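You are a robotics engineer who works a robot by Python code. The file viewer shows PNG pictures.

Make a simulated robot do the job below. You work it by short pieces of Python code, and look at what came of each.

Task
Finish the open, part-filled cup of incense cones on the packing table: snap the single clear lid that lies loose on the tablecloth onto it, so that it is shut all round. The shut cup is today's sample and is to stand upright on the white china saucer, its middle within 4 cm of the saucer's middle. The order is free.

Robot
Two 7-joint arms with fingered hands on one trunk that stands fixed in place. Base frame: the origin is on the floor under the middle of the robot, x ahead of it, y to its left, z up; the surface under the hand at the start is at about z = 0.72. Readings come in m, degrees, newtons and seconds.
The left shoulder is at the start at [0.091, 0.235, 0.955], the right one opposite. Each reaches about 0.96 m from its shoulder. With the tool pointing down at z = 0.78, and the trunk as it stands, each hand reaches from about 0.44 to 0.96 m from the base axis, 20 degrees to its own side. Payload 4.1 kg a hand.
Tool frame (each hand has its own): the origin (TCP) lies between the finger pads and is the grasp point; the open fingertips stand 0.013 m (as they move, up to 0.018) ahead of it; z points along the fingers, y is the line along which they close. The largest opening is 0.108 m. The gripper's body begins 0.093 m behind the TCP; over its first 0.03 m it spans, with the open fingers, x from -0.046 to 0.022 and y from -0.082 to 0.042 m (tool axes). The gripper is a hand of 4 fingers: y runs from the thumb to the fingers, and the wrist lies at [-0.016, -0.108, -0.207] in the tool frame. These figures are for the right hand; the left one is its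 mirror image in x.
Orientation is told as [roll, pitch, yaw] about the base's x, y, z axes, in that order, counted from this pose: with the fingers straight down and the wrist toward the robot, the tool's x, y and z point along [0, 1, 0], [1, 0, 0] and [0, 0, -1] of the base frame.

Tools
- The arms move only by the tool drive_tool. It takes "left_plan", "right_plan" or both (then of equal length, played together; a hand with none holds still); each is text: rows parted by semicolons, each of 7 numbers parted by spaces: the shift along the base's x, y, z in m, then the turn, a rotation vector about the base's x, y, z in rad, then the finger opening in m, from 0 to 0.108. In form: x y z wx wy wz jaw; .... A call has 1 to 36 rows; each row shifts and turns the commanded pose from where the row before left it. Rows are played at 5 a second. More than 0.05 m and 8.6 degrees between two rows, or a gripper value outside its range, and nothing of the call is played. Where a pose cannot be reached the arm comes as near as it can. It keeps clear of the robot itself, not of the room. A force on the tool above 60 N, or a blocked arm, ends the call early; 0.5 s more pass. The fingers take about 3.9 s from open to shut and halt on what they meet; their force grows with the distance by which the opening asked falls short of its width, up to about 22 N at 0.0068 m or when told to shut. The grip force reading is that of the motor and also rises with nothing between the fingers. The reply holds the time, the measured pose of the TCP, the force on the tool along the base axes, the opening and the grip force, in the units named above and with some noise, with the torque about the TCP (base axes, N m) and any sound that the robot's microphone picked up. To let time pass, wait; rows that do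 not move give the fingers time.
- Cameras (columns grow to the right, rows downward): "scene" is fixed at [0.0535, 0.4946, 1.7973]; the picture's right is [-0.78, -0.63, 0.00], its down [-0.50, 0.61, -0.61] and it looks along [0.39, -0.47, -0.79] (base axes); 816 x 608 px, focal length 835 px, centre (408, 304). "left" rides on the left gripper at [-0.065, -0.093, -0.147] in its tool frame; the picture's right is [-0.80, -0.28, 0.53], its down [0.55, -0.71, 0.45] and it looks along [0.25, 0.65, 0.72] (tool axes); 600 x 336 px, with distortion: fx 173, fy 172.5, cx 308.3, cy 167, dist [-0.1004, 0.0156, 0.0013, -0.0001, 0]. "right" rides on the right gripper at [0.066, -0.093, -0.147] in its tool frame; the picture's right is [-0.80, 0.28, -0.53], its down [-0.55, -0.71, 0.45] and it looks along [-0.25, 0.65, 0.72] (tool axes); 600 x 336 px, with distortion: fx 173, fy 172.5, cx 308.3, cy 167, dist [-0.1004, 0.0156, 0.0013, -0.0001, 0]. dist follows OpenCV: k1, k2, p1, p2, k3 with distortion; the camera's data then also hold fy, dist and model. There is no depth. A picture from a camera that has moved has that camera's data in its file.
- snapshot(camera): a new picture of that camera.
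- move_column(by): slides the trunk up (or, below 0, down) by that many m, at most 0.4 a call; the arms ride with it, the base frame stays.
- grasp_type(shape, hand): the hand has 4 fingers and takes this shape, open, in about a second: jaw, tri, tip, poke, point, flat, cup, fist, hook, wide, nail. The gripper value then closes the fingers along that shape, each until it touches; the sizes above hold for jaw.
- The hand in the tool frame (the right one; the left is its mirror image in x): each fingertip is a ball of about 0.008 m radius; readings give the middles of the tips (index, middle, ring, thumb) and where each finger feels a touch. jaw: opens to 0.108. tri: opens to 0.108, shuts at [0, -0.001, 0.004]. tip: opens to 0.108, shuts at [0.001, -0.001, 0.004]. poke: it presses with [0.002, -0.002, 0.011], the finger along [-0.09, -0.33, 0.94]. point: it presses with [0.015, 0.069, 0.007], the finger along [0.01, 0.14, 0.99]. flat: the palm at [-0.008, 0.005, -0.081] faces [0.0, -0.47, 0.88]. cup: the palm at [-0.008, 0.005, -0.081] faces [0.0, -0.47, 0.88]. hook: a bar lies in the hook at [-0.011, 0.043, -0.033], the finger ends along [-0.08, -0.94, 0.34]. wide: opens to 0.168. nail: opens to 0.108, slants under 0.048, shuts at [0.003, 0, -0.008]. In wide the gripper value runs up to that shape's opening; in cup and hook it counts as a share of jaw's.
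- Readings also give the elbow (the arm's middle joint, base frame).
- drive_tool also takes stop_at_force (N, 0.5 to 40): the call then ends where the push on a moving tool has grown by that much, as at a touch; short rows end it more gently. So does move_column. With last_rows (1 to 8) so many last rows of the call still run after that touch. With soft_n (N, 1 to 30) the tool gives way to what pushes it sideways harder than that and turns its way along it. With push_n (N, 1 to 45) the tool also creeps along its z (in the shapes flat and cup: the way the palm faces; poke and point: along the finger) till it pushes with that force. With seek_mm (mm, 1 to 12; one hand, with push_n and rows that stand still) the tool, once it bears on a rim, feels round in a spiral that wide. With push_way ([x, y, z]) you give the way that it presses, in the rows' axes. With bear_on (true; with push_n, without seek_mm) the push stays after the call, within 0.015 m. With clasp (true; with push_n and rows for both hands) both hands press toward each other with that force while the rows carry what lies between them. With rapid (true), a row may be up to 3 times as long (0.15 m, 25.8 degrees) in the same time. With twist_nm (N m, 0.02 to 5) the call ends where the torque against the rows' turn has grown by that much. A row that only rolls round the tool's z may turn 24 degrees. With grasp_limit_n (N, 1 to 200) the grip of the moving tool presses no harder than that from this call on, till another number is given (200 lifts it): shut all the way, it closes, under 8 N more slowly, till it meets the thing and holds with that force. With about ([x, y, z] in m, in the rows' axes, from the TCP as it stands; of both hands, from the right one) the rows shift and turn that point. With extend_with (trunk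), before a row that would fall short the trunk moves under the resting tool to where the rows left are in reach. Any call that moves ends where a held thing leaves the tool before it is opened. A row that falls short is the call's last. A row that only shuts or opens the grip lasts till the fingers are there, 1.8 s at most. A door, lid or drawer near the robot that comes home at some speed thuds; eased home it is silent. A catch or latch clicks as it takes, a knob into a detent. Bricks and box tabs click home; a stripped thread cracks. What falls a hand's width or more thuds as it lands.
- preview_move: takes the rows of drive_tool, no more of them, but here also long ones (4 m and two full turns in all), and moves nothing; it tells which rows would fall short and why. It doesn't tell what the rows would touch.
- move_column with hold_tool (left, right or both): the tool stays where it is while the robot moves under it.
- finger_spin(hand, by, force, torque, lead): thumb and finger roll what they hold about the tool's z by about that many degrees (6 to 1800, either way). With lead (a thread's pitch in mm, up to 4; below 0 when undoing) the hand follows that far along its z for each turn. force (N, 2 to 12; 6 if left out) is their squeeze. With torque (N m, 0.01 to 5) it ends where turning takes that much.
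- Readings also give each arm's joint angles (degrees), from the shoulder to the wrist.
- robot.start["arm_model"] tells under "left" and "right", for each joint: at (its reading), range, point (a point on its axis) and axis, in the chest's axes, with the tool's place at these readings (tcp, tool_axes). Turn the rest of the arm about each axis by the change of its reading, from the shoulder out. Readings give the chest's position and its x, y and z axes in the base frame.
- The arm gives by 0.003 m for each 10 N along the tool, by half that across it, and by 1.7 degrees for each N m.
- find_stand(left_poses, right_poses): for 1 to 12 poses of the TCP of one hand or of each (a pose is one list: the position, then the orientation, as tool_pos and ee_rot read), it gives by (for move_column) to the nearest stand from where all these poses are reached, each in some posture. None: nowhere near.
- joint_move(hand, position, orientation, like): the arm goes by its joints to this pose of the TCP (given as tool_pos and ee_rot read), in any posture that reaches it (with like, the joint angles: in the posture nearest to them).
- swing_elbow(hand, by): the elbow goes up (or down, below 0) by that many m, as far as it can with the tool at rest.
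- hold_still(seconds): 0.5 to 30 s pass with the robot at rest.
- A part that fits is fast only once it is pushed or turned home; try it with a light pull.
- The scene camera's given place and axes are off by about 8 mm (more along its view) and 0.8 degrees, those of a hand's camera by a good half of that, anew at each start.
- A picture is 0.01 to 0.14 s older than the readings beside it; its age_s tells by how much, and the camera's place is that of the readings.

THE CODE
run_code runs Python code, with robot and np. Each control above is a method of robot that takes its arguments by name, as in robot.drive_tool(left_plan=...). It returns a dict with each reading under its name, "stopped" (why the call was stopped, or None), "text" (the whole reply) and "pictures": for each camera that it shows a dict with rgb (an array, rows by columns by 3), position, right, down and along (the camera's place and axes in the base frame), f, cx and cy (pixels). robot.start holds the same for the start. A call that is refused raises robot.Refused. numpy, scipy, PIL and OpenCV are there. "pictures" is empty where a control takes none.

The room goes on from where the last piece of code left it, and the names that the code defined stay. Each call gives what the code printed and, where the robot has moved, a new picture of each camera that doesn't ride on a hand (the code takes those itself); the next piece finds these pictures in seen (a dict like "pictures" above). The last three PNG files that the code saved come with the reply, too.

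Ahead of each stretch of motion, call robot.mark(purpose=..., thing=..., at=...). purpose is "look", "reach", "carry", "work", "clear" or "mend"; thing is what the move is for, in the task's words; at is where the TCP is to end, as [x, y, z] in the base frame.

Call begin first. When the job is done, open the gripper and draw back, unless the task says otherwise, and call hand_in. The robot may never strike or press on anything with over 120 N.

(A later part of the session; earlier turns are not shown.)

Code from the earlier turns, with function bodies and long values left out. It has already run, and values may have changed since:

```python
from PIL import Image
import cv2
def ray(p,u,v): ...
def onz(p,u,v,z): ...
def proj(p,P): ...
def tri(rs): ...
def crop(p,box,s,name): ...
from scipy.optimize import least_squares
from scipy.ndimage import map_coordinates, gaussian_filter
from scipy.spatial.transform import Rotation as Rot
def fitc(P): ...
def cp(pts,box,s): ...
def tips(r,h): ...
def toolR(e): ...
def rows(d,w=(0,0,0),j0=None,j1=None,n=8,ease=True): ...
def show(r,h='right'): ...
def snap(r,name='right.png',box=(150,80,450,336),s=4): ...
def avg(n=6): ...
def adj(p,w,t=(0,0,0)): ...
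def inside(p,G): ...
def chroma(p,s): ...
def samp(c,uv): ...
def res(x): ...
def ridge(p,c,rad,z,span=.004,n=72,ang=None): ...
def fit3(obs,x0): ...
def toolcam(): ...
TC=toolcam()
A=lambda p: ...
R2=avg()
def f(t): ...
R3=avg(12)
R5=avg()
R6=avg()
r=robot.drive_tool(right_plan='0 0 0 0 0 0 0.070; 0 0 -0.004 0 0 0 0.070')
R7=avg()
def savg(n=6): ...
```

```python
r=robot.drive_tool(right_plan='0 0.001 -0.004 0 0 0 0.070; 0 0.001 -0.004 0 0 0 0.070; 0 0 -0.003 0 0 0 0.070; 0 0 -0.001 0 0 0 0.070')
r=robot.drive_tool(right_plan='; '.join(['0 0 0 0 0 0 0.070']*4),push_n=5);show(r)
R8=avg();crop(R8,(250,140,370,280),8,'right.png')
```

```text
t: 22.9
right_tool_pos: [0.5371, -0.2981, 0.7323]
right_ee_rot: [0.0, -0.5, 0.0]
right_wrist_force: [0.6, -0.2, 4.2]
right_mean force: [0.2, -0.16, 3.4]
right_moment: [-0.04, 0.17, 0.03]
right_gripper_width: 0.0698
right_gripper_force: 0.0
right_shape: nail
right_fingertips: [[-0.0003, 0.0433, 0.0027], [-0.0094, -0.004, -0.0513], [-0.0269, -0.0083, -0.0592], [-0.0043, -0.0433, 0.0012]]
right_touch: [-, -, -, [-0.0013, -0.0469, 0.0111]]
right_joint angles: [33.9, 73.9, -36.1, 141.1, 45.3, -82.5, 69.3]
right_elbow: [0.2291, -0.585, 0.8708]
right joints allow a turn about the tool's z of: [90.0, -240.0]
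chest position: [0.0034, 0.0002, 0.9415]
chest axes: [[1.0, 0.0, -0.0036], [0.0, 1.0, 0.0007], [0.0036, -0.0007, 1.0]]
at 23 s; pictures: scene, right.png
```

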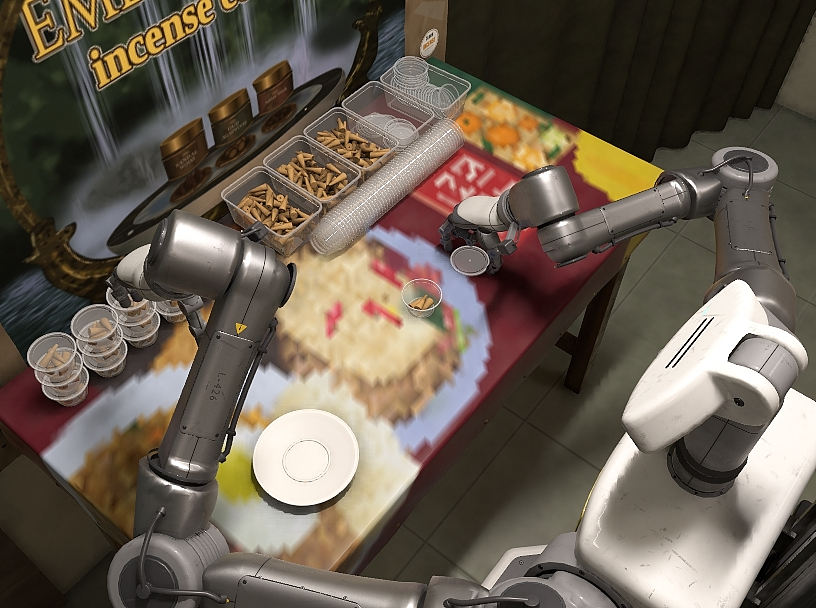

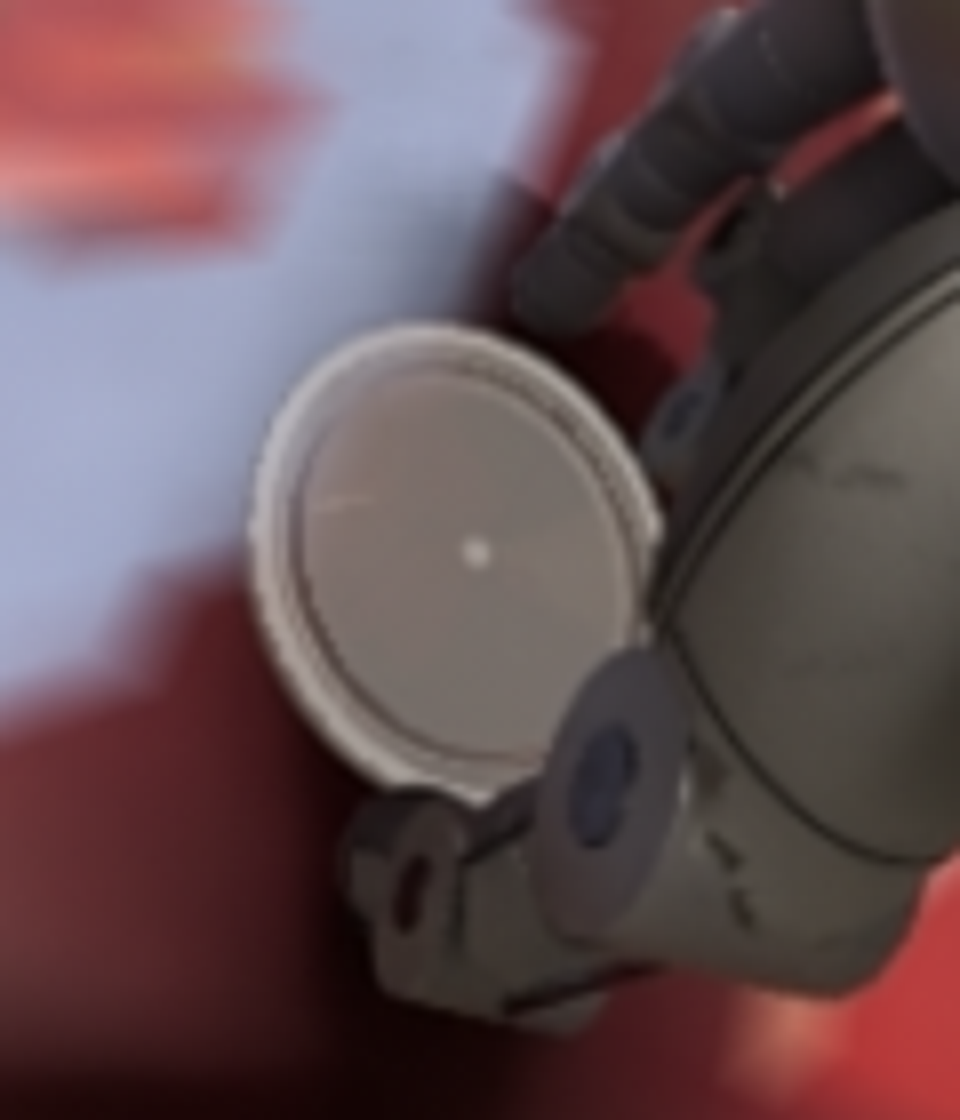

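```python
r=robot.drive_tool(right_plan='0 0 -0.0003 0 0.008 0 0.070; 0 0 -0.0003 0 0.008 0 0.070; 0 0 0 0 0 0 0.070; 0 0 0 0 0 0 0.070',push_n=6);show(r)
```

```text
t: 24.0
right_tool_pos: [0.537, -0.298, 0.7326]
right_ee_rot: [-0.2, 0.0, 0.0]
right_wrist_force: [-0.7, 0.3, 3.4]
right_mean force: [-0.04, -0.1, 5.84]
right_moment: [0.04, -0.14, 0.02]
right_gripper_width: 0.0703
right_gripper_force: 0.2
right_shape: nail
right_fingertips: [[-0.0003, 0.0433, 0.0027], [-0.0094, -0.004, -0.0513], [-0.0269, -0.0083, -0.0592], [-0.0035, -0.0426, 0.0015]]
right_touch: [[0.0026, 0.046, 0.0124], -, -, [-0.0005, -0.048, 0.012]]
right_joint angles: [34.4, 73.8, -36.3, 140.9, 46.1, -83.1, 69.2]
right_elbow: [0.2281, -0.5862, 0.8706]
right joints allow a turn about the tool's z of: [90.0, -240.0]
chest position: [0.0033, 0.0003, 0.9415]
chest axes: [[1.0, 0.0, -0.0035], [0.0, 1.0, 0.0005], [0.0035, -0.0005, 1.0]]
at 24 s; pictures: scene
```

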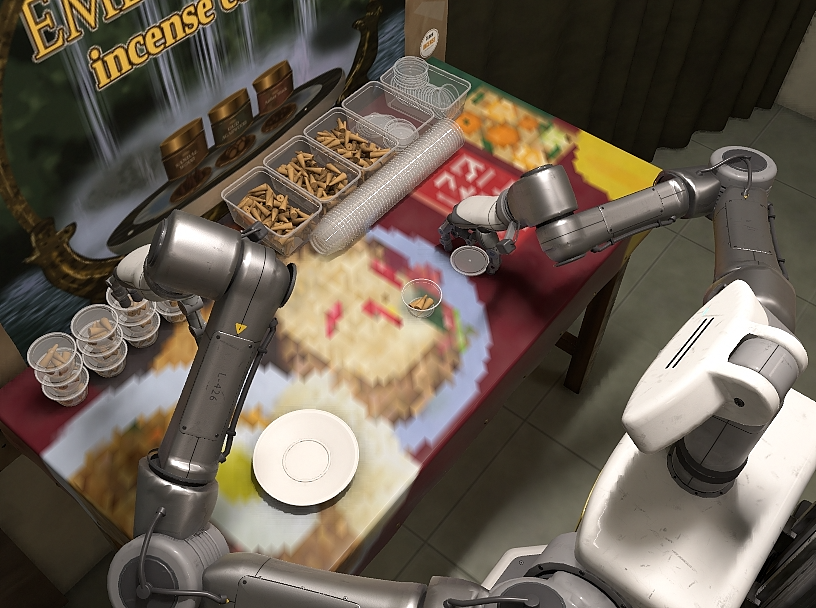

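```python
r=robot.drive_tool(right_plan='; '.join(['0 0 0 0 0 0 0.0']*3),push_n=4,grasp_limit_n=5);show(r)
R9=avg();crop(R9,(250,140,370,280),8,'right.png');crop(savg(),(425,195,515,285),12,'crop.png')
```

```text
t: 27.5
right_tool_pos: [0.5376, -0.2967, 0.7253]
right_ee_rot: [-0.2, 0.3, 0.0]
right_wrist_force: [0.0, 0.4, 0.9]
right_mean force: [0.06, -0.03, 0.31]
right_moment: [0.02, -0.04, 0.0]
right_gripper_width: 0.0
right_gripper_force: 3.4
right_shape: nail
right_fingertips: [[0.0031, 0.0037, -0.0071], [-0.0089, -0.0039, -0.055], [-0.0269, -0.0083, -0.0632], [0.0026, -0.008, -0.0094]]
right_joint angles: [33.9, 73.5, -36.7, 140.7, 45.4, -82.8, 69.1]
right_elbow: [0.2316, -0.5838, 0.8665]
right joints allow a turn about the tool's z of: [90.0, -240.0]
chest position: [0.0037, 0.0001, 0.9415]
chest axes: [[1.0, 0.0, -0.0039], [0.0, 1.0, 0.0007], [0.0039, -0.0007, 1.0]]
at 28 s; pictures: scene, right.png, crop.png
```

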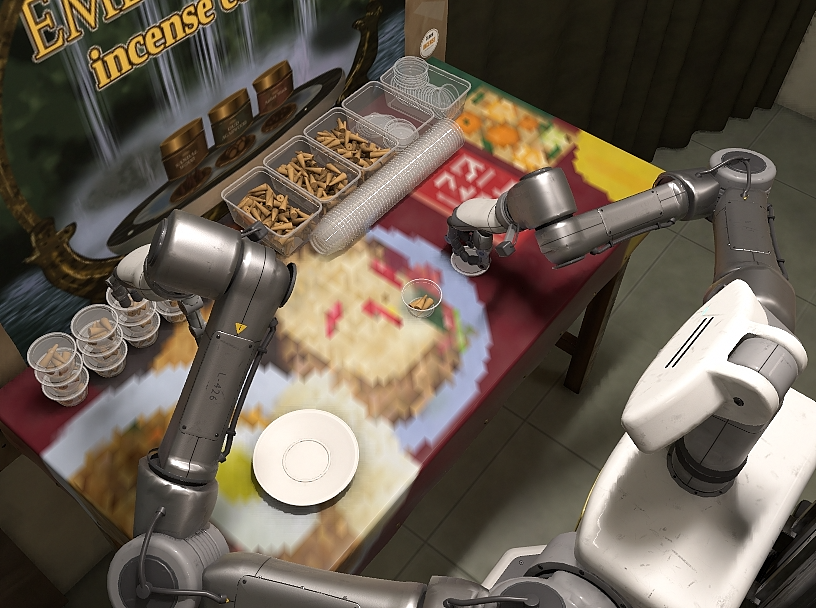

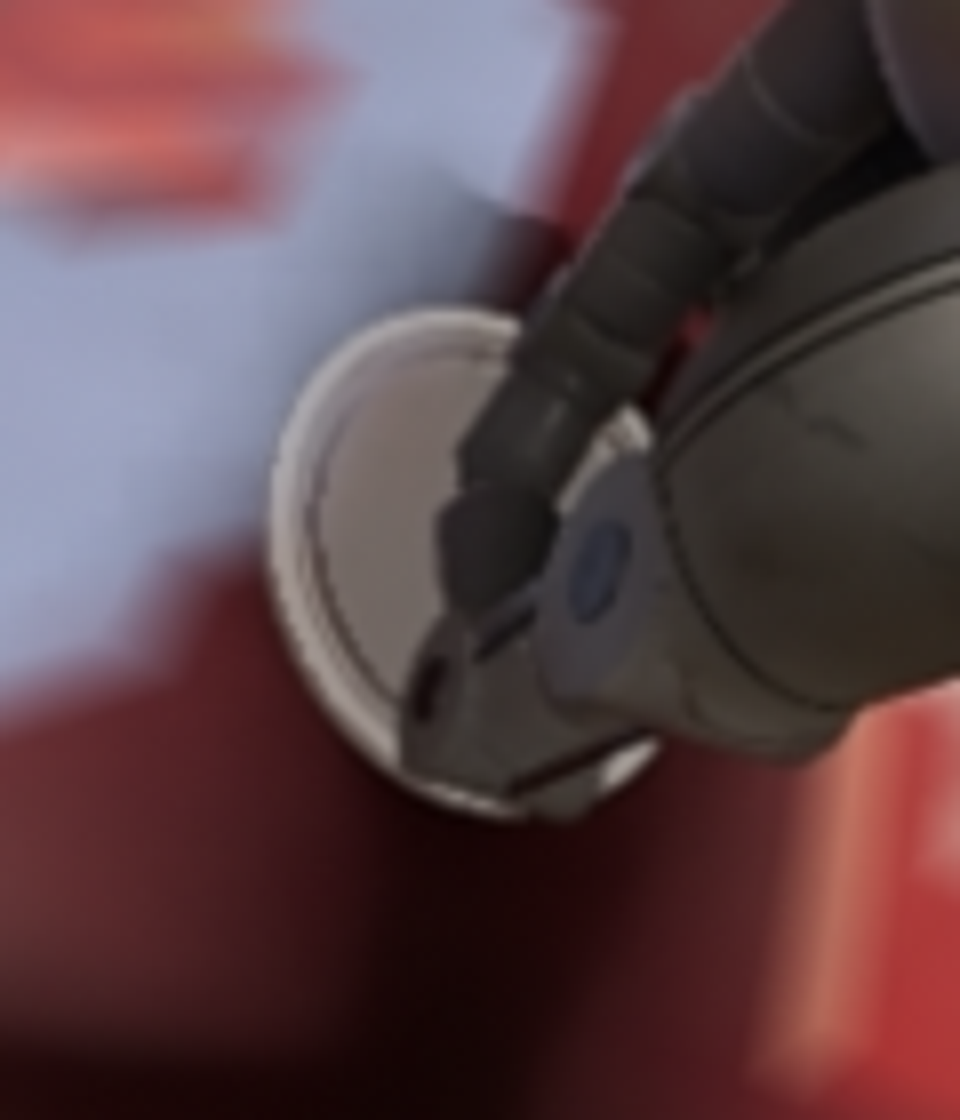

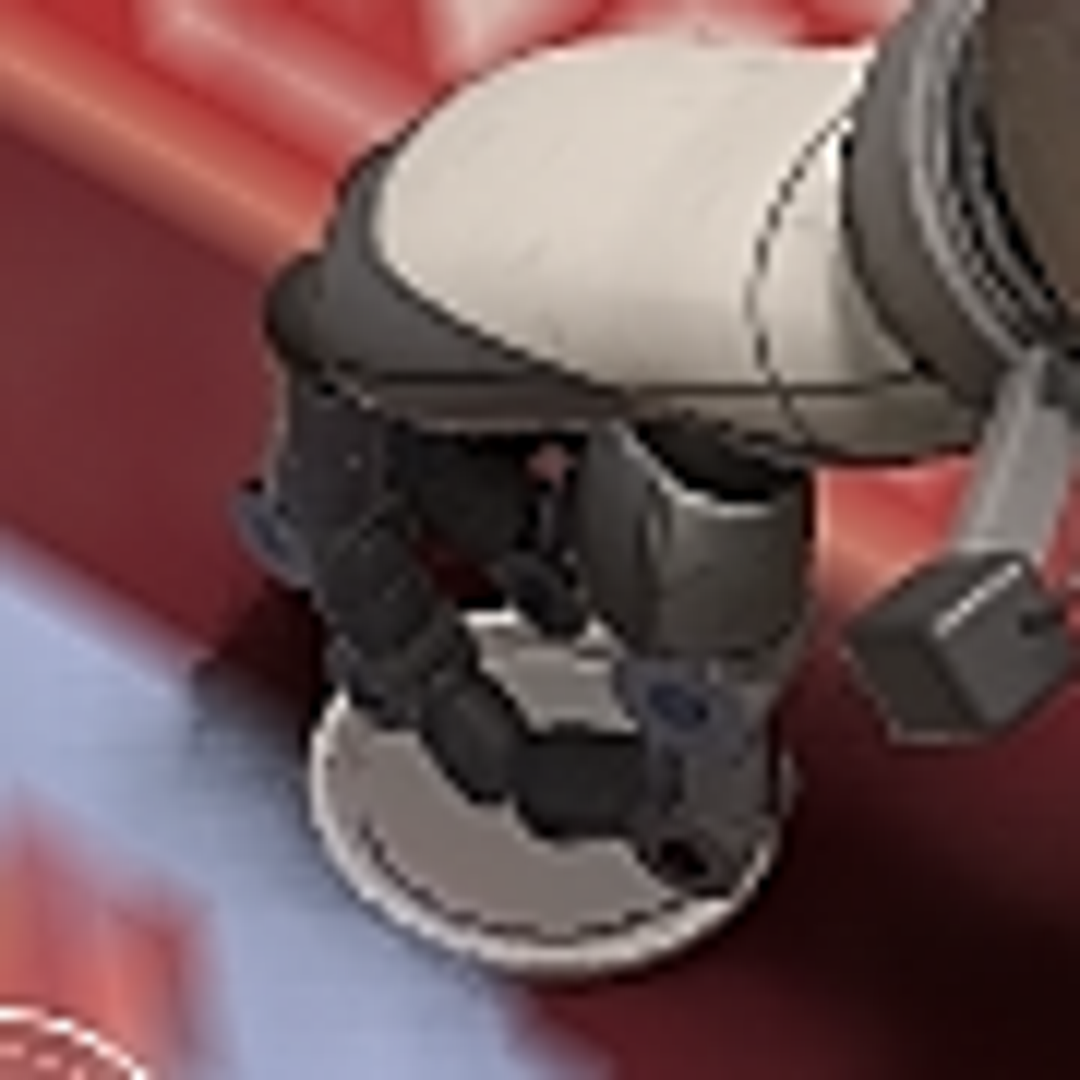

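```python
ATC=A(TC)
def tcam(p):
    q=dict(ATC);q['rgb']=p['rgb'];return q
def ringfit(p,c,rad,z,ang=None,span=.003,fixr=None):
    for _ in range(2):
        uv=ridge(p,c,rad,z,span,ang=ang);P=np.array([onz(p,u,v,z) for u,v in uv])[:,:2]
        s=least_squares(lambda x:np.hypot(*(P-x[:2]).T)-(fixr or x[2]),[*c,rad],loss='cauchy',f_scale=.0003)
        c=s.x[:2];rad=fixr or s.x[2];span=.002
    return np.round([*c,rad,np.median(abs(s.fun))],4),len(P)
for n,p,z in (('R2',R2,.7331),('R3',R3,.7348),('R5',R5,.7329),('R6',R6,.7403),('R8',R8,.7323),('R9',R9,.7253)):
    print(n,ringfit(tcam(p),(0,0),.0317,z-.724,span=.004),ringfit(A(p),(.538,-.298),.0317,.724,span=.004))
print(ringfit(tcam(R9),(-.002,0),.0317,.0013,fixr=.032))
```

```text
R2 (array([-0.0017,  0.0013,  0.0322,  0.0001]), 55) (array([ 5.406e-01, -2.978e-01,  3.190e-02,  1.000e-04]), 56)
R3 (array([-0.0007, -0.0011,  0.0323,  0.0001]), 52) (array([ 5.381e-01, -2.987e-01,  3.230e-02,  1.000e-04]), 52)
R5 (array([-0.0003,  0.0002,  0.032 ,  0.0001]), 55) (array([ 5.359e-01, -2.982e-01,  3.210e-02,  1.000e-04]), 55)
R6 (array([-0.0009, -0.0003,  0.032 ,  0.0001]), 58) (array([ 5.362e-01, -2.991e-01,  3.220e-02,  1.000e-04]), 58)
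R8 (array([-0.0031,  0.0008,  0.0321,  0.0001]), 53) (array([ 5.381e-01, -2.975e-01,  3.200e-02,  1.000e-04]), 53)
R9 (array([-0.0032, -0.0001,  0.0325,  0.0002]), 57) (array([ 5.348e-01, -2.992e-01,  3.240e-02,  2.000e-04]), 57)
(array([-0.0025, -0.0002,  0.032 ,  0.0002]), 54)
at 28 s; pictures: none, as the robot has not moved
```

```python
robot.mark(purpose='mend',thing='clear lid',at=[0.537,-0.299,0.734])
r=robot.drive_tool(right_plan='0 -0.001 0.008 0 0 0 0.0; 0 -0.0015 0.012 0 -0.012 0 0.0')
r=robot.grasp_type(shape='tri',hand='right');print(r['right_tool_pos'])
r=robot.drive_tool(right_plan='0 0 0 0 0 0 0.060; 0 0 -0.004 0 0 0 0.060; 0 0 -0.004 0 0 0 0.060');show(r)
R10=avg();crop(R10,(250,140,370,280),8,'right.png');print(ringfit(tcam(R10),(0,0),.032,r['right_tool_pos'][2]-.724))
```

```text
[0.5381, -0.2994, 0.7451]
t: 31.3
right_tool_pos: [0.5369, -0.2991, 0.7368]
right_ee_rot: [0.0, -0.6, 0.0]
right_wrist_force: [0.8, 0.1, -1.2]
right_moment: [-0.02, 0.02, 0.02]
right_gripper_width: 0.0601
right_gripper_force: 0.0
right_shape: tri
right_fingertips: [[0.0091, 0.0377, 0.0034], [-0.0085, 0.0381, 0.0038], [-0.0262, -0.0076, -0.0586], [-0.0043, -0.0379, 0.0036]]
right_joint angles: [34.0, 74.6, -35.3, 141.3, 46.5, -82.5, 69.1]
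right_elbow: [0.2265, -0.5865, 0.8766]
right joints allow a turn about the tool's z of: [90.0, -240.0]
chest position: [0.0037, -0.0, 0.9415]
chest axes: [[1.0, 0.0, -0.0039], [0.0, 1.0, 0.0009], [0.0039, -0.0009, 1.0]]
(array([-0.0002, -0.0003,  0.0321,  0.0001]), 58)
at 31 s; pictures: scene, right.png
```

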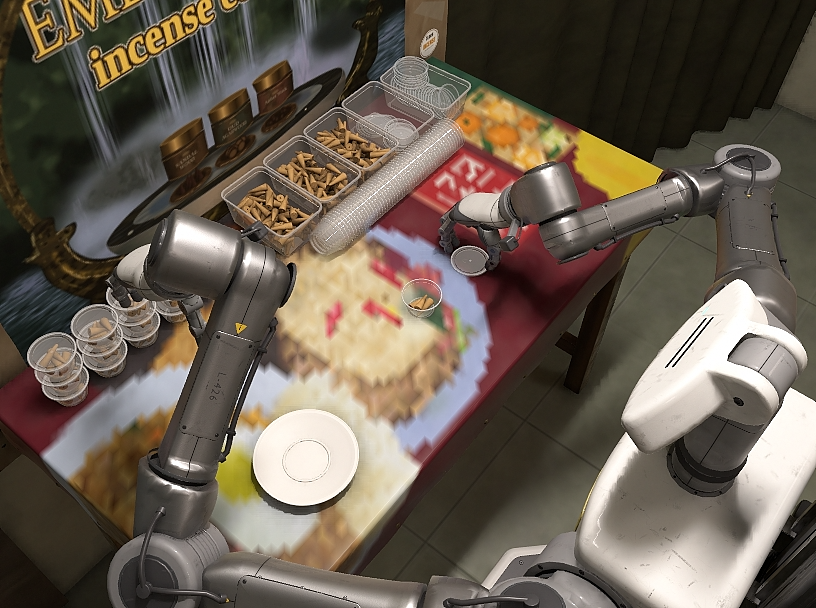

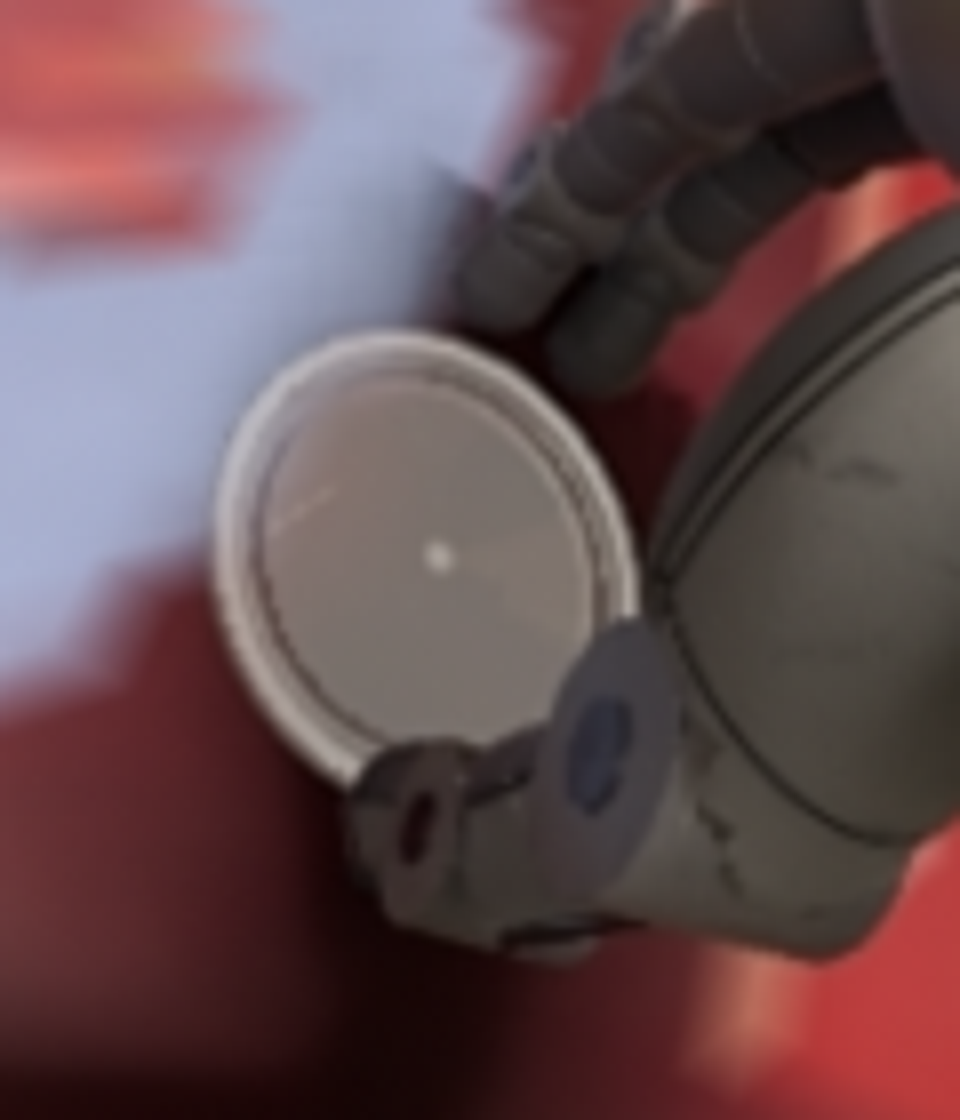

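```python
r=robot.drive_tool(right_plan='0 0 -0.002 0 0 0 0.060; 0 0 -0.002 0 0 0 0.060')
r=robot.drive_tool(right_plan='; '.join(['0 0 0 0 0 0 0.060']*4),push_n=8);show(r)
r=robot.drive_tool(right_plan='; '.join(['0 0 0 0 0 0 0.045']*4),push_n=8,grasp_limit_n=6);show(r)
R11=avg();crop(R11,(250,140,370,280),8,'right.png');print(ringfit(tcam(R11),(0,0),.032,r['right_tool_pos'][2]-.724))
crop(savg(),(425,195,515,285),12,'crop.png')
```

```text
t: 33.1
right_tool_pos: [0.5366, -0.2986, 0.7329]
right_ee_rot: [-0.1, -0.5, 0.0]
right_wrist_force: [0.5, 0.7, 9.6]
right_mean force: [0.1, -0.32, 6.94]
right_moment: [-0.05, 0.2, 0.03]
right_gripper_width: 0.0605
right_gripper_force: 0.1
right_shape: tri
right_fingertips: [[0.0091, 0.0377, 0.0034], [-0.0085, 0.0381, 0.0038], [-0.0262, -0.0076, -0.0586], [-0.0043, -0.0379, 0.0036]]
right_touch: [-, [-0.0131, 0.0372, 0.0136], -, [0.0005, -0.0432, 0.0122]]
right_joint angles: [33.7, 74.2, -35.7, 140.9, 45.9, -82.3, 68.9]
right_elbow: [0.2271, -0.5857, 0.8706]
right joints allow a turn about the tool's z of: [90.0, -240.0]
chest position: [0.002, -0.0001, 0.9394]
chest axes: [[1.0, 0.0, -0.0032], [0.0, 1.0, 0.0003], [0.0032, -0.0003, 1.0]]
t: 35.6
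right_tool_pos: [0.5369, -0.2987, 0.7331]
right_ee_rot: [0.0, -0.5, 0.1]
right_wrist_force: [-0.5, -0.8, 8.0]
right_mean force: [-1.69, -0.71, 7.92]
right_moment: [0.02, 0.26, 0.03]
right_gripper_width: 0.0438
right_gripper_force: 0.3
right_shape: tri
right_fingertips: [[0.0079, 0.0291, 0.0044], [-0.0099, 0.0294, 0.004], [-0.0275, -0.0064, -0.0648], [-0.0021, -0.0285, 0.0026]]
right_touch: [-, -, -, [0.0011, -0.0327, 0.0122]]
right_joint angles: [33.7, 74.2, -35.6, 140.8, 46.0, -82.3, 68.9]
right_elbow: [0.2271, -0.5857, 0.8706]
right joints allow a turn about the tool's z of: [90.0, -240.0]
chest position: [0.002, -0.0003, 0.9393]
chest axes: [[1.0, 0.0, -0.0032], [0.0, 1.0, 0.0005], [0.0032, -0.0005, 1.0]]
(array([0.0002, 0.0002, 0.0317, 0.0009]), 14)
at 36 s; pictures: scene, right.png, crop.png
```

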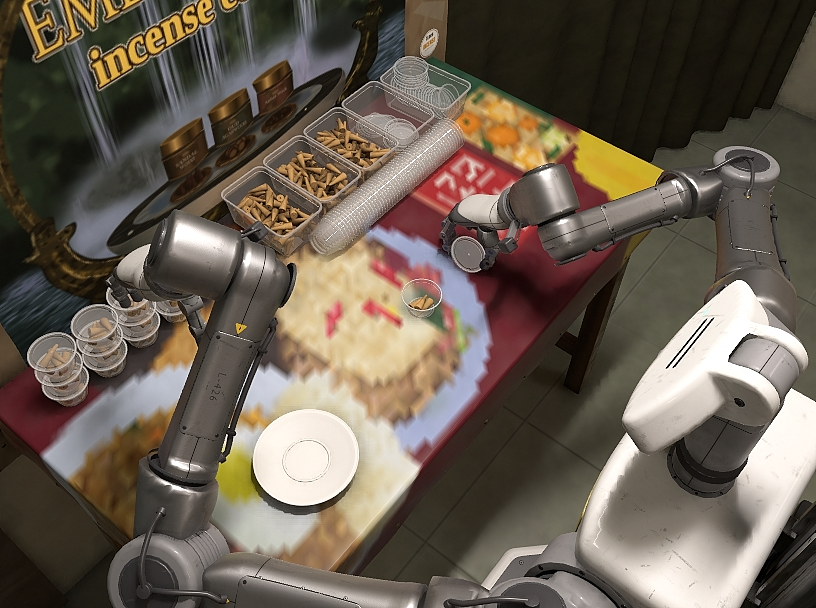

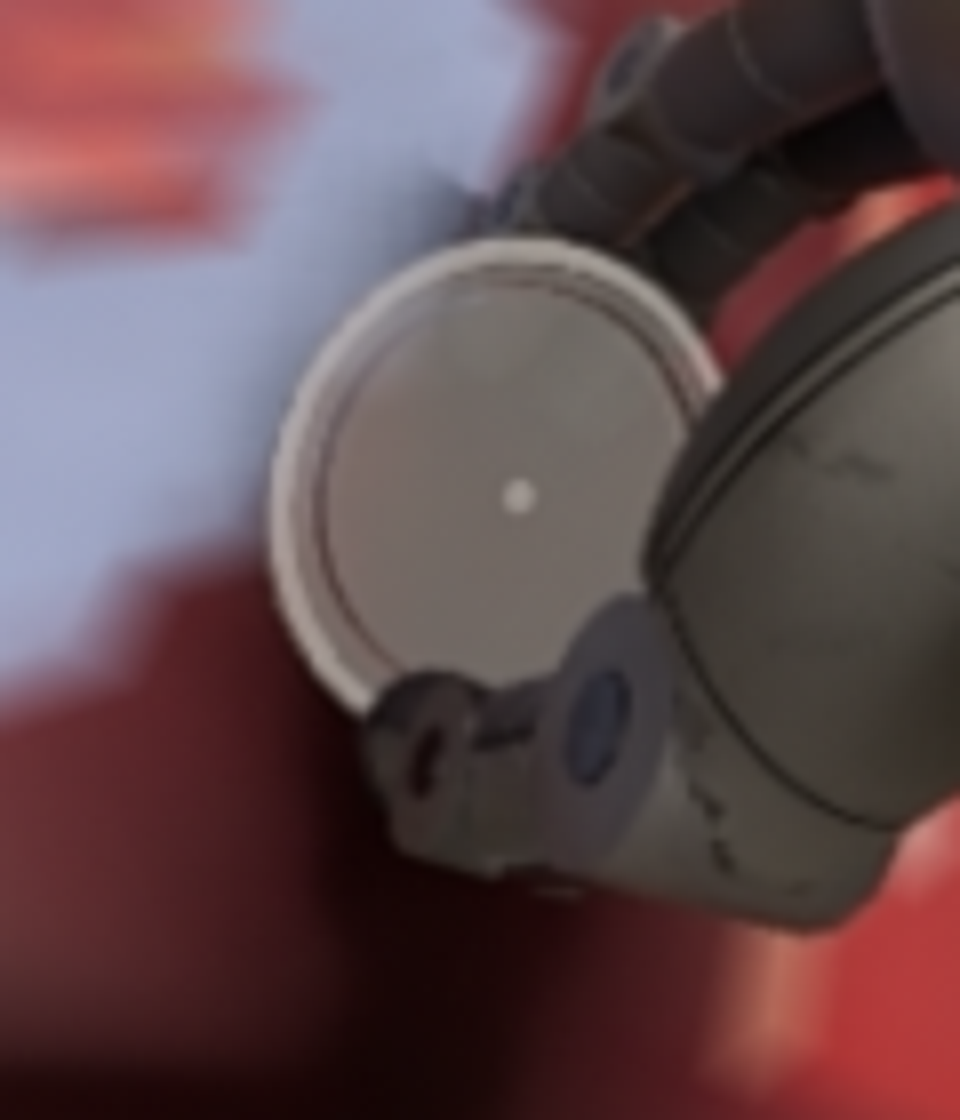

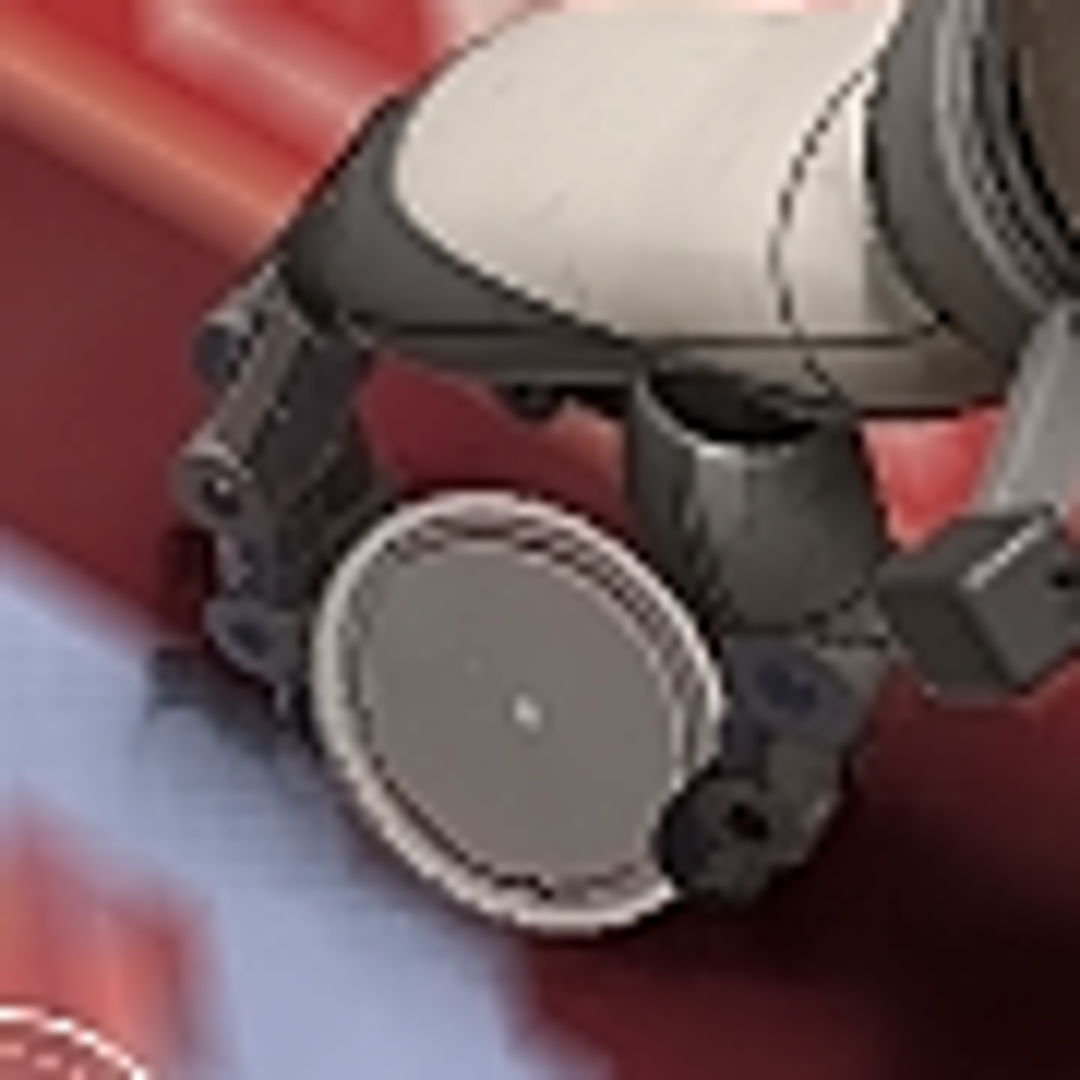

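```python
def ridge2d(p,pts,span=2.0,n=90):
    # pts: rough closed ellipse points in px -> refined bright ridge points
    e=cv2.fitEllipse(np.array(pts,np.float32));(cx,cy),(a,b),th=e;th=np.radians(th)
    g=p['rgb'].astype(float).min(-1);g=gaussian_filter(g,.6)-gaussian_filter(g,1.6);out=[]
    for t in np.linspace(0,2*np.pi,n,endpoint=False):
        v=np.array([a/2*np.cos(t),b/2*np.sin(t)]);v=np.array([[np.cos(th),-np.sin(th)],[np.sin(th),np.cos(th)]])@v
        uv=np.array([cx,cy])+v+np.outer(np.linspace(-span,span,41),v/np.linalg.norm(v))
        s=map_coordinates(g,[uv[:,1],uv[:,0]],order=3);i=s.argmax()
        if 0<i<40 and s[i]>6: out.append(uv[i])
    return np.array(out)
def pose3(obs,x0,rad=.0321):
    rs=[ray(p,u,v) for p,pts in obs for u,v in pts];O=np.array([a for a,b in rs]);D=np.array([b for a,b in rs])
    def f(x):
        n=np.array([-x[3],-x[4],1.]);t=((x[:3]-O)@n)/(D@n);return np.linalg.norm(O+D*t[:,None]-x[:3],axis=1)-rad
    s=least_squares(f,x0,loss='cauchy',f_scale=.0002,x_scale=[.001]*3+[.03]*2)
    return s.x[:3].round(4),np.degrees(np.arctan(s.x[3:])).round(1),np.median(abs(s.fun)).round(5),len(O)
uv=ridge2d(R11,cp([(280,520),(320,370),(420,270),(520,248),(640,290),(710,380),(310,640),(360,700)],(250,140),8))
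print(pose3([(tcam(R11),uv)],[0,0,0,0,-.35]))
for p in (R5,R10):
    uv=ridge(tcam(p),(0,0),.032,.009 if p is R5 else .0128)
    print(pose3([(tcam(p),uv)],[0,0,0.01,0,0]))
R11=avg(16)
a=R11['rgb'][160:260,270:350].astype(float);a=np.clip((a/255)**.55*300-20,0,255).astype(np.uint8)
Image.fromarray(a).resize((960,1200),Image.BICUBIC).save('right.png')
```

```text
(array([ 0.0005,  0.0024, -0.0067]), array([ -6.4, -27.6]), np.float64(7e-05), 53)
(array([-0.0003, -0.    ,  0.0085]), array([0.2, 0.7]), np.float64(0.00012), 60)
(array([ 0.0004, -0.0015,  0.0107]), array([-0.7,  1.3]), np.float64(0.00011), 64)
at 36 s; pictures: right.png
```

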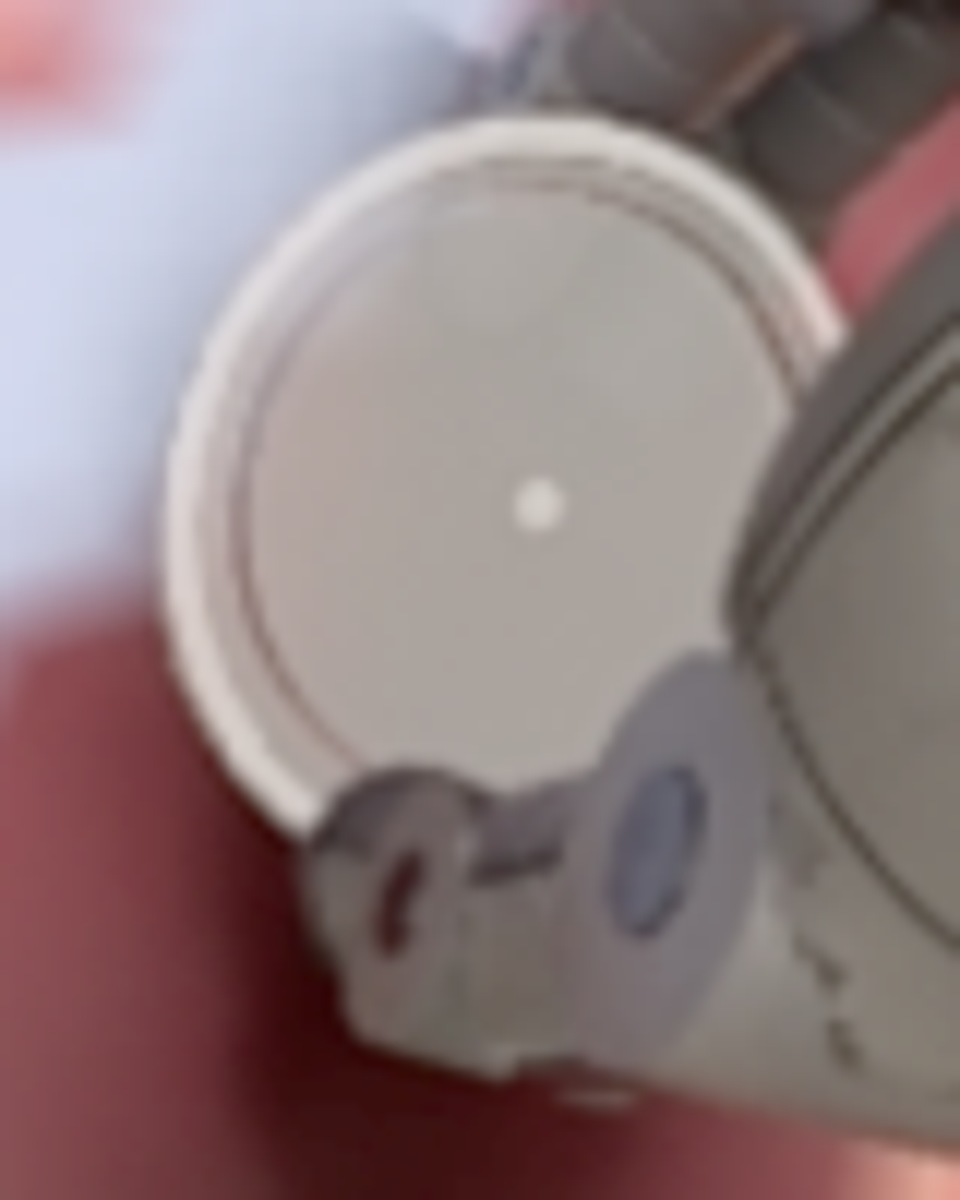

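```python
for roll,yaw in ((55,0),(55,20),(55,-20),(-55,0)):
    w=(Rot.from_euler('xyz',[roll,0,yaw],degrees=True)).as_rotvec()
    print(roll,yaw,robot.preview_move(right_plan="0 0 0.02 0 0 0 0.075; 0 0 0 %f %f %f 0.075; 0 0 -0.025 0 0 0 0.075; 0 0 0.06 0 0 0 0.06; 0 0.128 0 0 0 0 0.06; 0 0 -0.025 0 0 0 0.06"%tuple(w))['text'])
def bright(p,box,s,name,g=.55):
    a=p['rgb'][box[1]:box[3],box[0]:box[2]].astype(float);a=np.clip((a/255)**g*300-20,0,255).astype(np.uint8)
    Image.fromarray(a).resize((a.shape[1]*s,a.shape[0]*s),Image.BICUBIC).save(name)
Ls=[robot.snapshot(camera='left')['pictures']['left'] for _ in range(8)]
L1=dict(Ls[0]);L1['rgb']=np.mean([q['rgb'] for q in Ls],0).round().astype(np.uint8)
bright(L1,(250,120,350,290),7,'left.png')
bright(savg(),(420,150,640,330),5,'crop.png')
```

```text
55 0 every row is in reach
right fingertips at the last pose, as now bent (base frame): [[0.567, -0.163, 0.764], [0.567, -0.174, 0.748], [0.53, -0.239, 0.773], [0.509, -0.17, 0.755]]
55 20 every row is in reach
right fingertips at the last pose, as now bent (base frame): [[0.562, -0.154, 0.764], [0.566, -0.164, 0.748], [0.554, -0.238, 0.773], [0.51, -0.18, 0.755]]
55 -20 every row is in reach
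right fingertips at the last pose, as now bent (base frame): [[0.568, -0.174, 0.764], [0.564, -0.184, 0.748], [0.507, -0.233, 0.773], [0.511, -0.16, 0.755]]
-55 0 every row is in reach
right fingertips at the last pose, as now bent (base frame): [[0.567, -0.169, 0.749], [0.567, -0.18, 0.765], [0.53, -0.135, 0.817], [0.509, -0.175, 0.758]]
at 36 s; pictures: scene, left.png, crop.png
```

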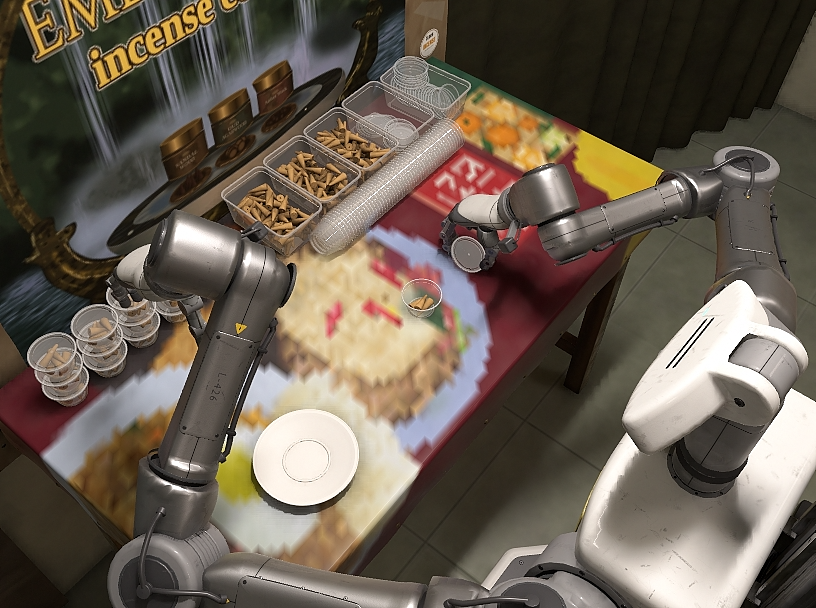

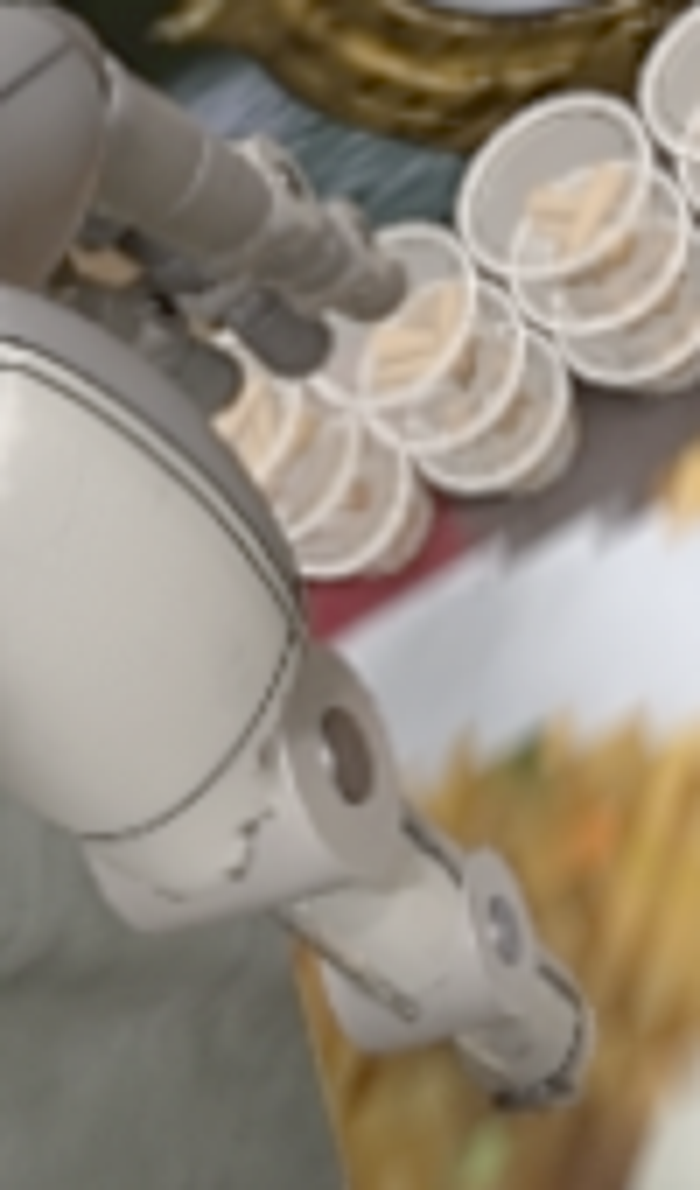

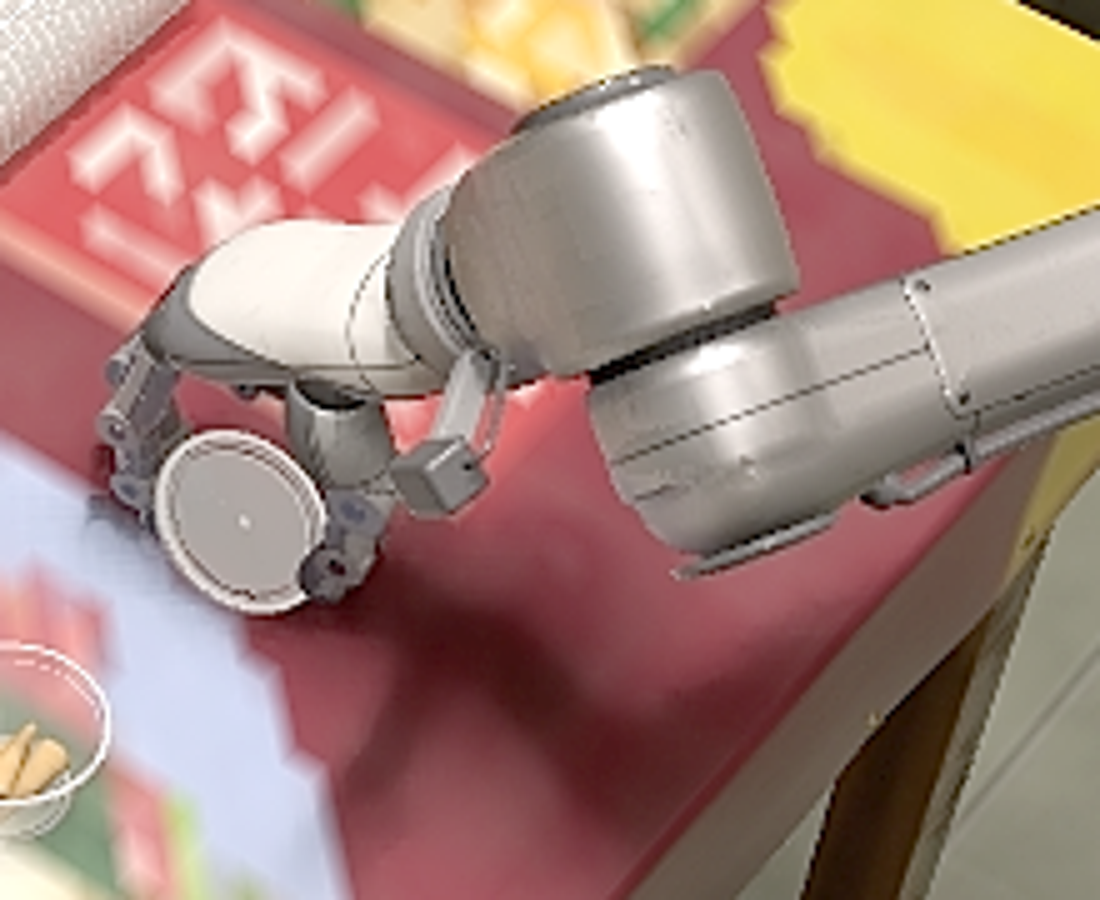

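```python
def fk(r,h='right'):
    m=robot.start['arm_model'][h];q=np.array(r[h+'_joint angles'])-np.array(m['at'])
    Rm=np.eye(3);t=np.zeros(3);P=[];Ax=[]
    for i in range(7):
        p=np.array(m['point'][i]);a=np.array(m['axis'][i]);P.append(Rm@p+t);Ax.append(Rm@a)
        Ri=Rot.from_rotvec(a/np.linalg.norm(a)*np.radians(q[i])).as_matrix();t=t+Rm@(p-Ri@p);Rm=Rm@Ri
    C=np.array(r['chest axes']).T;c=np.array(r['chest position'])
    return np.array(P)@C.T+c,np.array(Ax)@C.T,C@(Rm@np.array(m['tcp'])+t)+c
def clear(r):
    P,Ax,tcp=fk(r);off=(P[4]-P[5])@Ax[5];e=P[5]+np.sign(off)*Ax[5]*.115
    print('tcp',tcp.round(3),'wrist',P[5].round(3),'forearm end',(P[5]+off*Ax[5]).round(3),'housing end',e.round(3),'elbow',P[3].round(3))
robot.mark(purpose='mend',thing='clear lid',at=[0.537,-0.30,0.731])
r=robot.drive_tool(right_plan='0 0 0.002 0 0 0 0.049; 0 0 0.001 0 0 0 0.053; 0 0 0 0 0 0 0.057; 0 0 0 0 0 0 0.061; 0 0 0 0 0 0 0.065; 0 0 0 0 0 0 0.070; 0 0 0.004 0 0 0 0.075; 0 0 0.012 0 0 0 0.080');print(r['stopped'],r['right_tool_pos'])
R12=avg();crop(R12,(250,140,370,280),8,'right.png')
fit=ringfit(A(R12),(.537,-.299),.032,.724,span=.006);print(fit)
```

```text
None [0.5361, -0.2977, 0.7484]
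(array([ 5.359e-01, -2.978e-01,  3.220e-02,  1.000e-04]), 72)
at 38 s; pictures: scene, right.png
```

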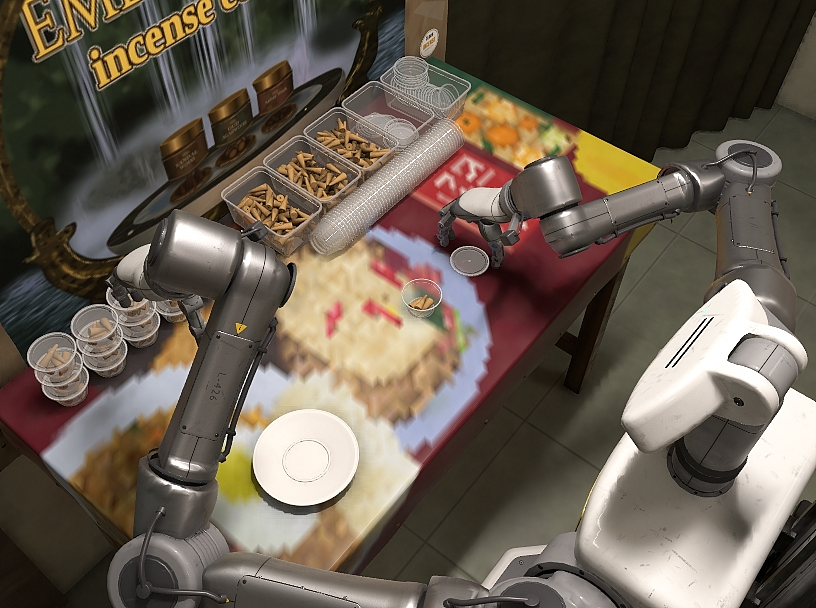

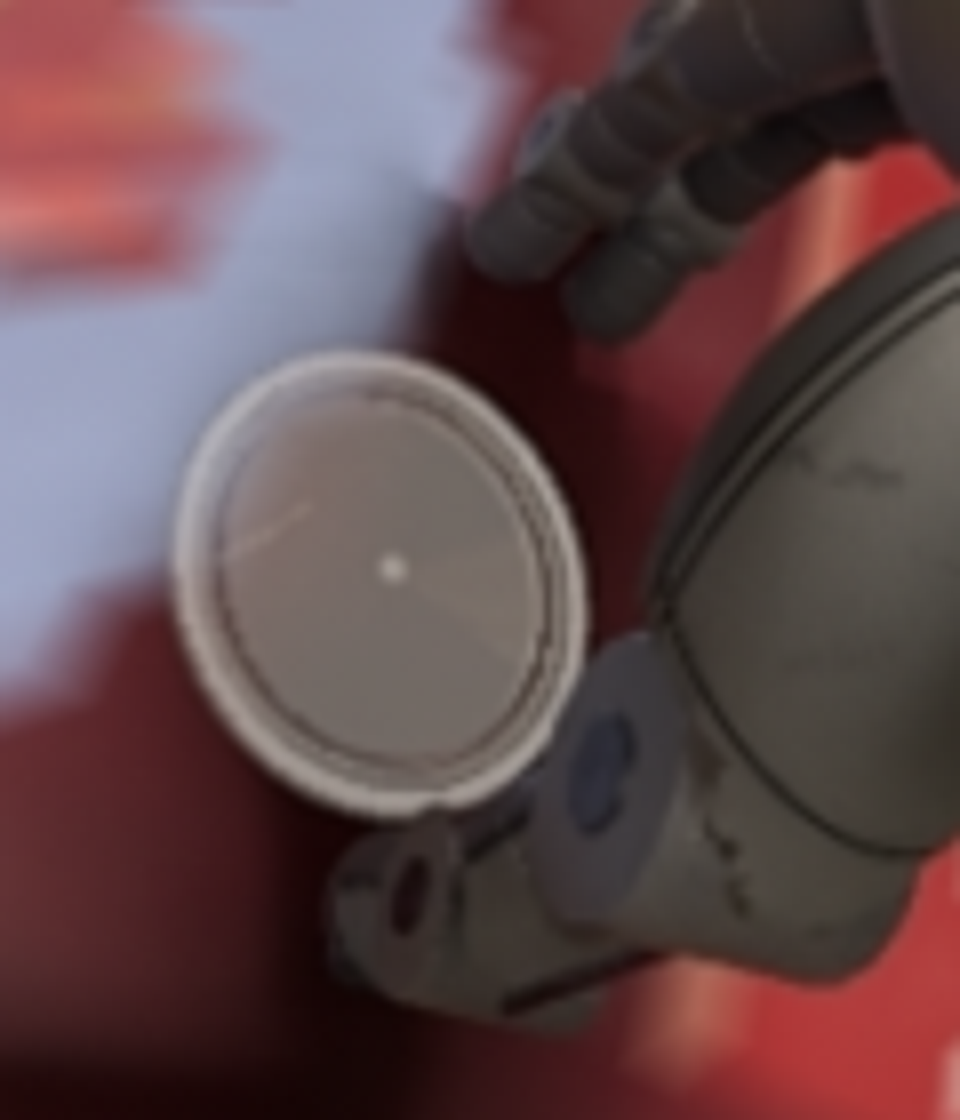

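```python
def E(e): return Rot.from_euler('xyz',e,degrees=True)
r=robot.grasp_type(shape='tip',hand='right')
w=(E([52,2.4,0])*E(r['right_ee_rot']).inv()).as_rotvec()
r=robot.drive_tool(right_plan=rows([0,-.002,-.004],w,j0=.095,j1=.074,n=11));show(r);clear(r)
R13=avg();bright(R13,(250,140,370,280),8,'right.png',.7)
print(ringfit(A(R13),(.536,-.298),.032,.724,span=.006),tips(r,'right').round(4))
bright(savg(),(420,160,580,300),7,'crop.png',.7)
```

```text
t: 41.7
right_tool_pos: [0.5385, -0.3022, 0.7433]
right_ee_rot: [52.2, 2.3, -0.1]
right_wrist_force: [-0.2, 0.4, 0.3]
right_moment: [0.02, -0.01, -0.01]
right_gripper_width: 0.0777
right_gripper_force: 0.1
right_shape: tip
right_fingertips: [[0.0007, 0.0442, 0.0054], [-0.0102, -0.0043, -0.0509], [-0.0271, -0.0084, -0.06], [-0.005, -0.045, 0.0028]]
right_joint angles: [3.7, 76.6, -6.8, 127.6, 88.7, -37.2, 53.7]
right_elbow: [0.1168, -0.6097, 0.8523]
right joints allow a turn about the tool's z of: [170.0, -210.0]
chest position: [0.0026, -0.0015, 0.9422]
chest axes: [[1.0, 0.0, -0.0035], [0.0, 1.0, 0.0012], [0.0035, -0.0012, 1.0]]
tcp [ 0.534 -0.302  0.748] wrist [ 0.43  -0.475  0.866] forearm end [ 0.389 -0.426  0.878] housing end [ 0.357 -0.389  0.888] elbow [ 0.114 -0.611  0.852]
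(array([ 5.357e-01, -3.004e-01,  3.250e-02,  1.000e-04]), 47) [[ 0.5826 -0.2976  0.7388]
 [ 0.5351 -0.3487  0.7666]
 [ 0.5306 -0.3662  0.759 ]
 [ 0.4933 -0.303   0.7394]]
at 42 s; pictures: scene, right.png, crop.png
```

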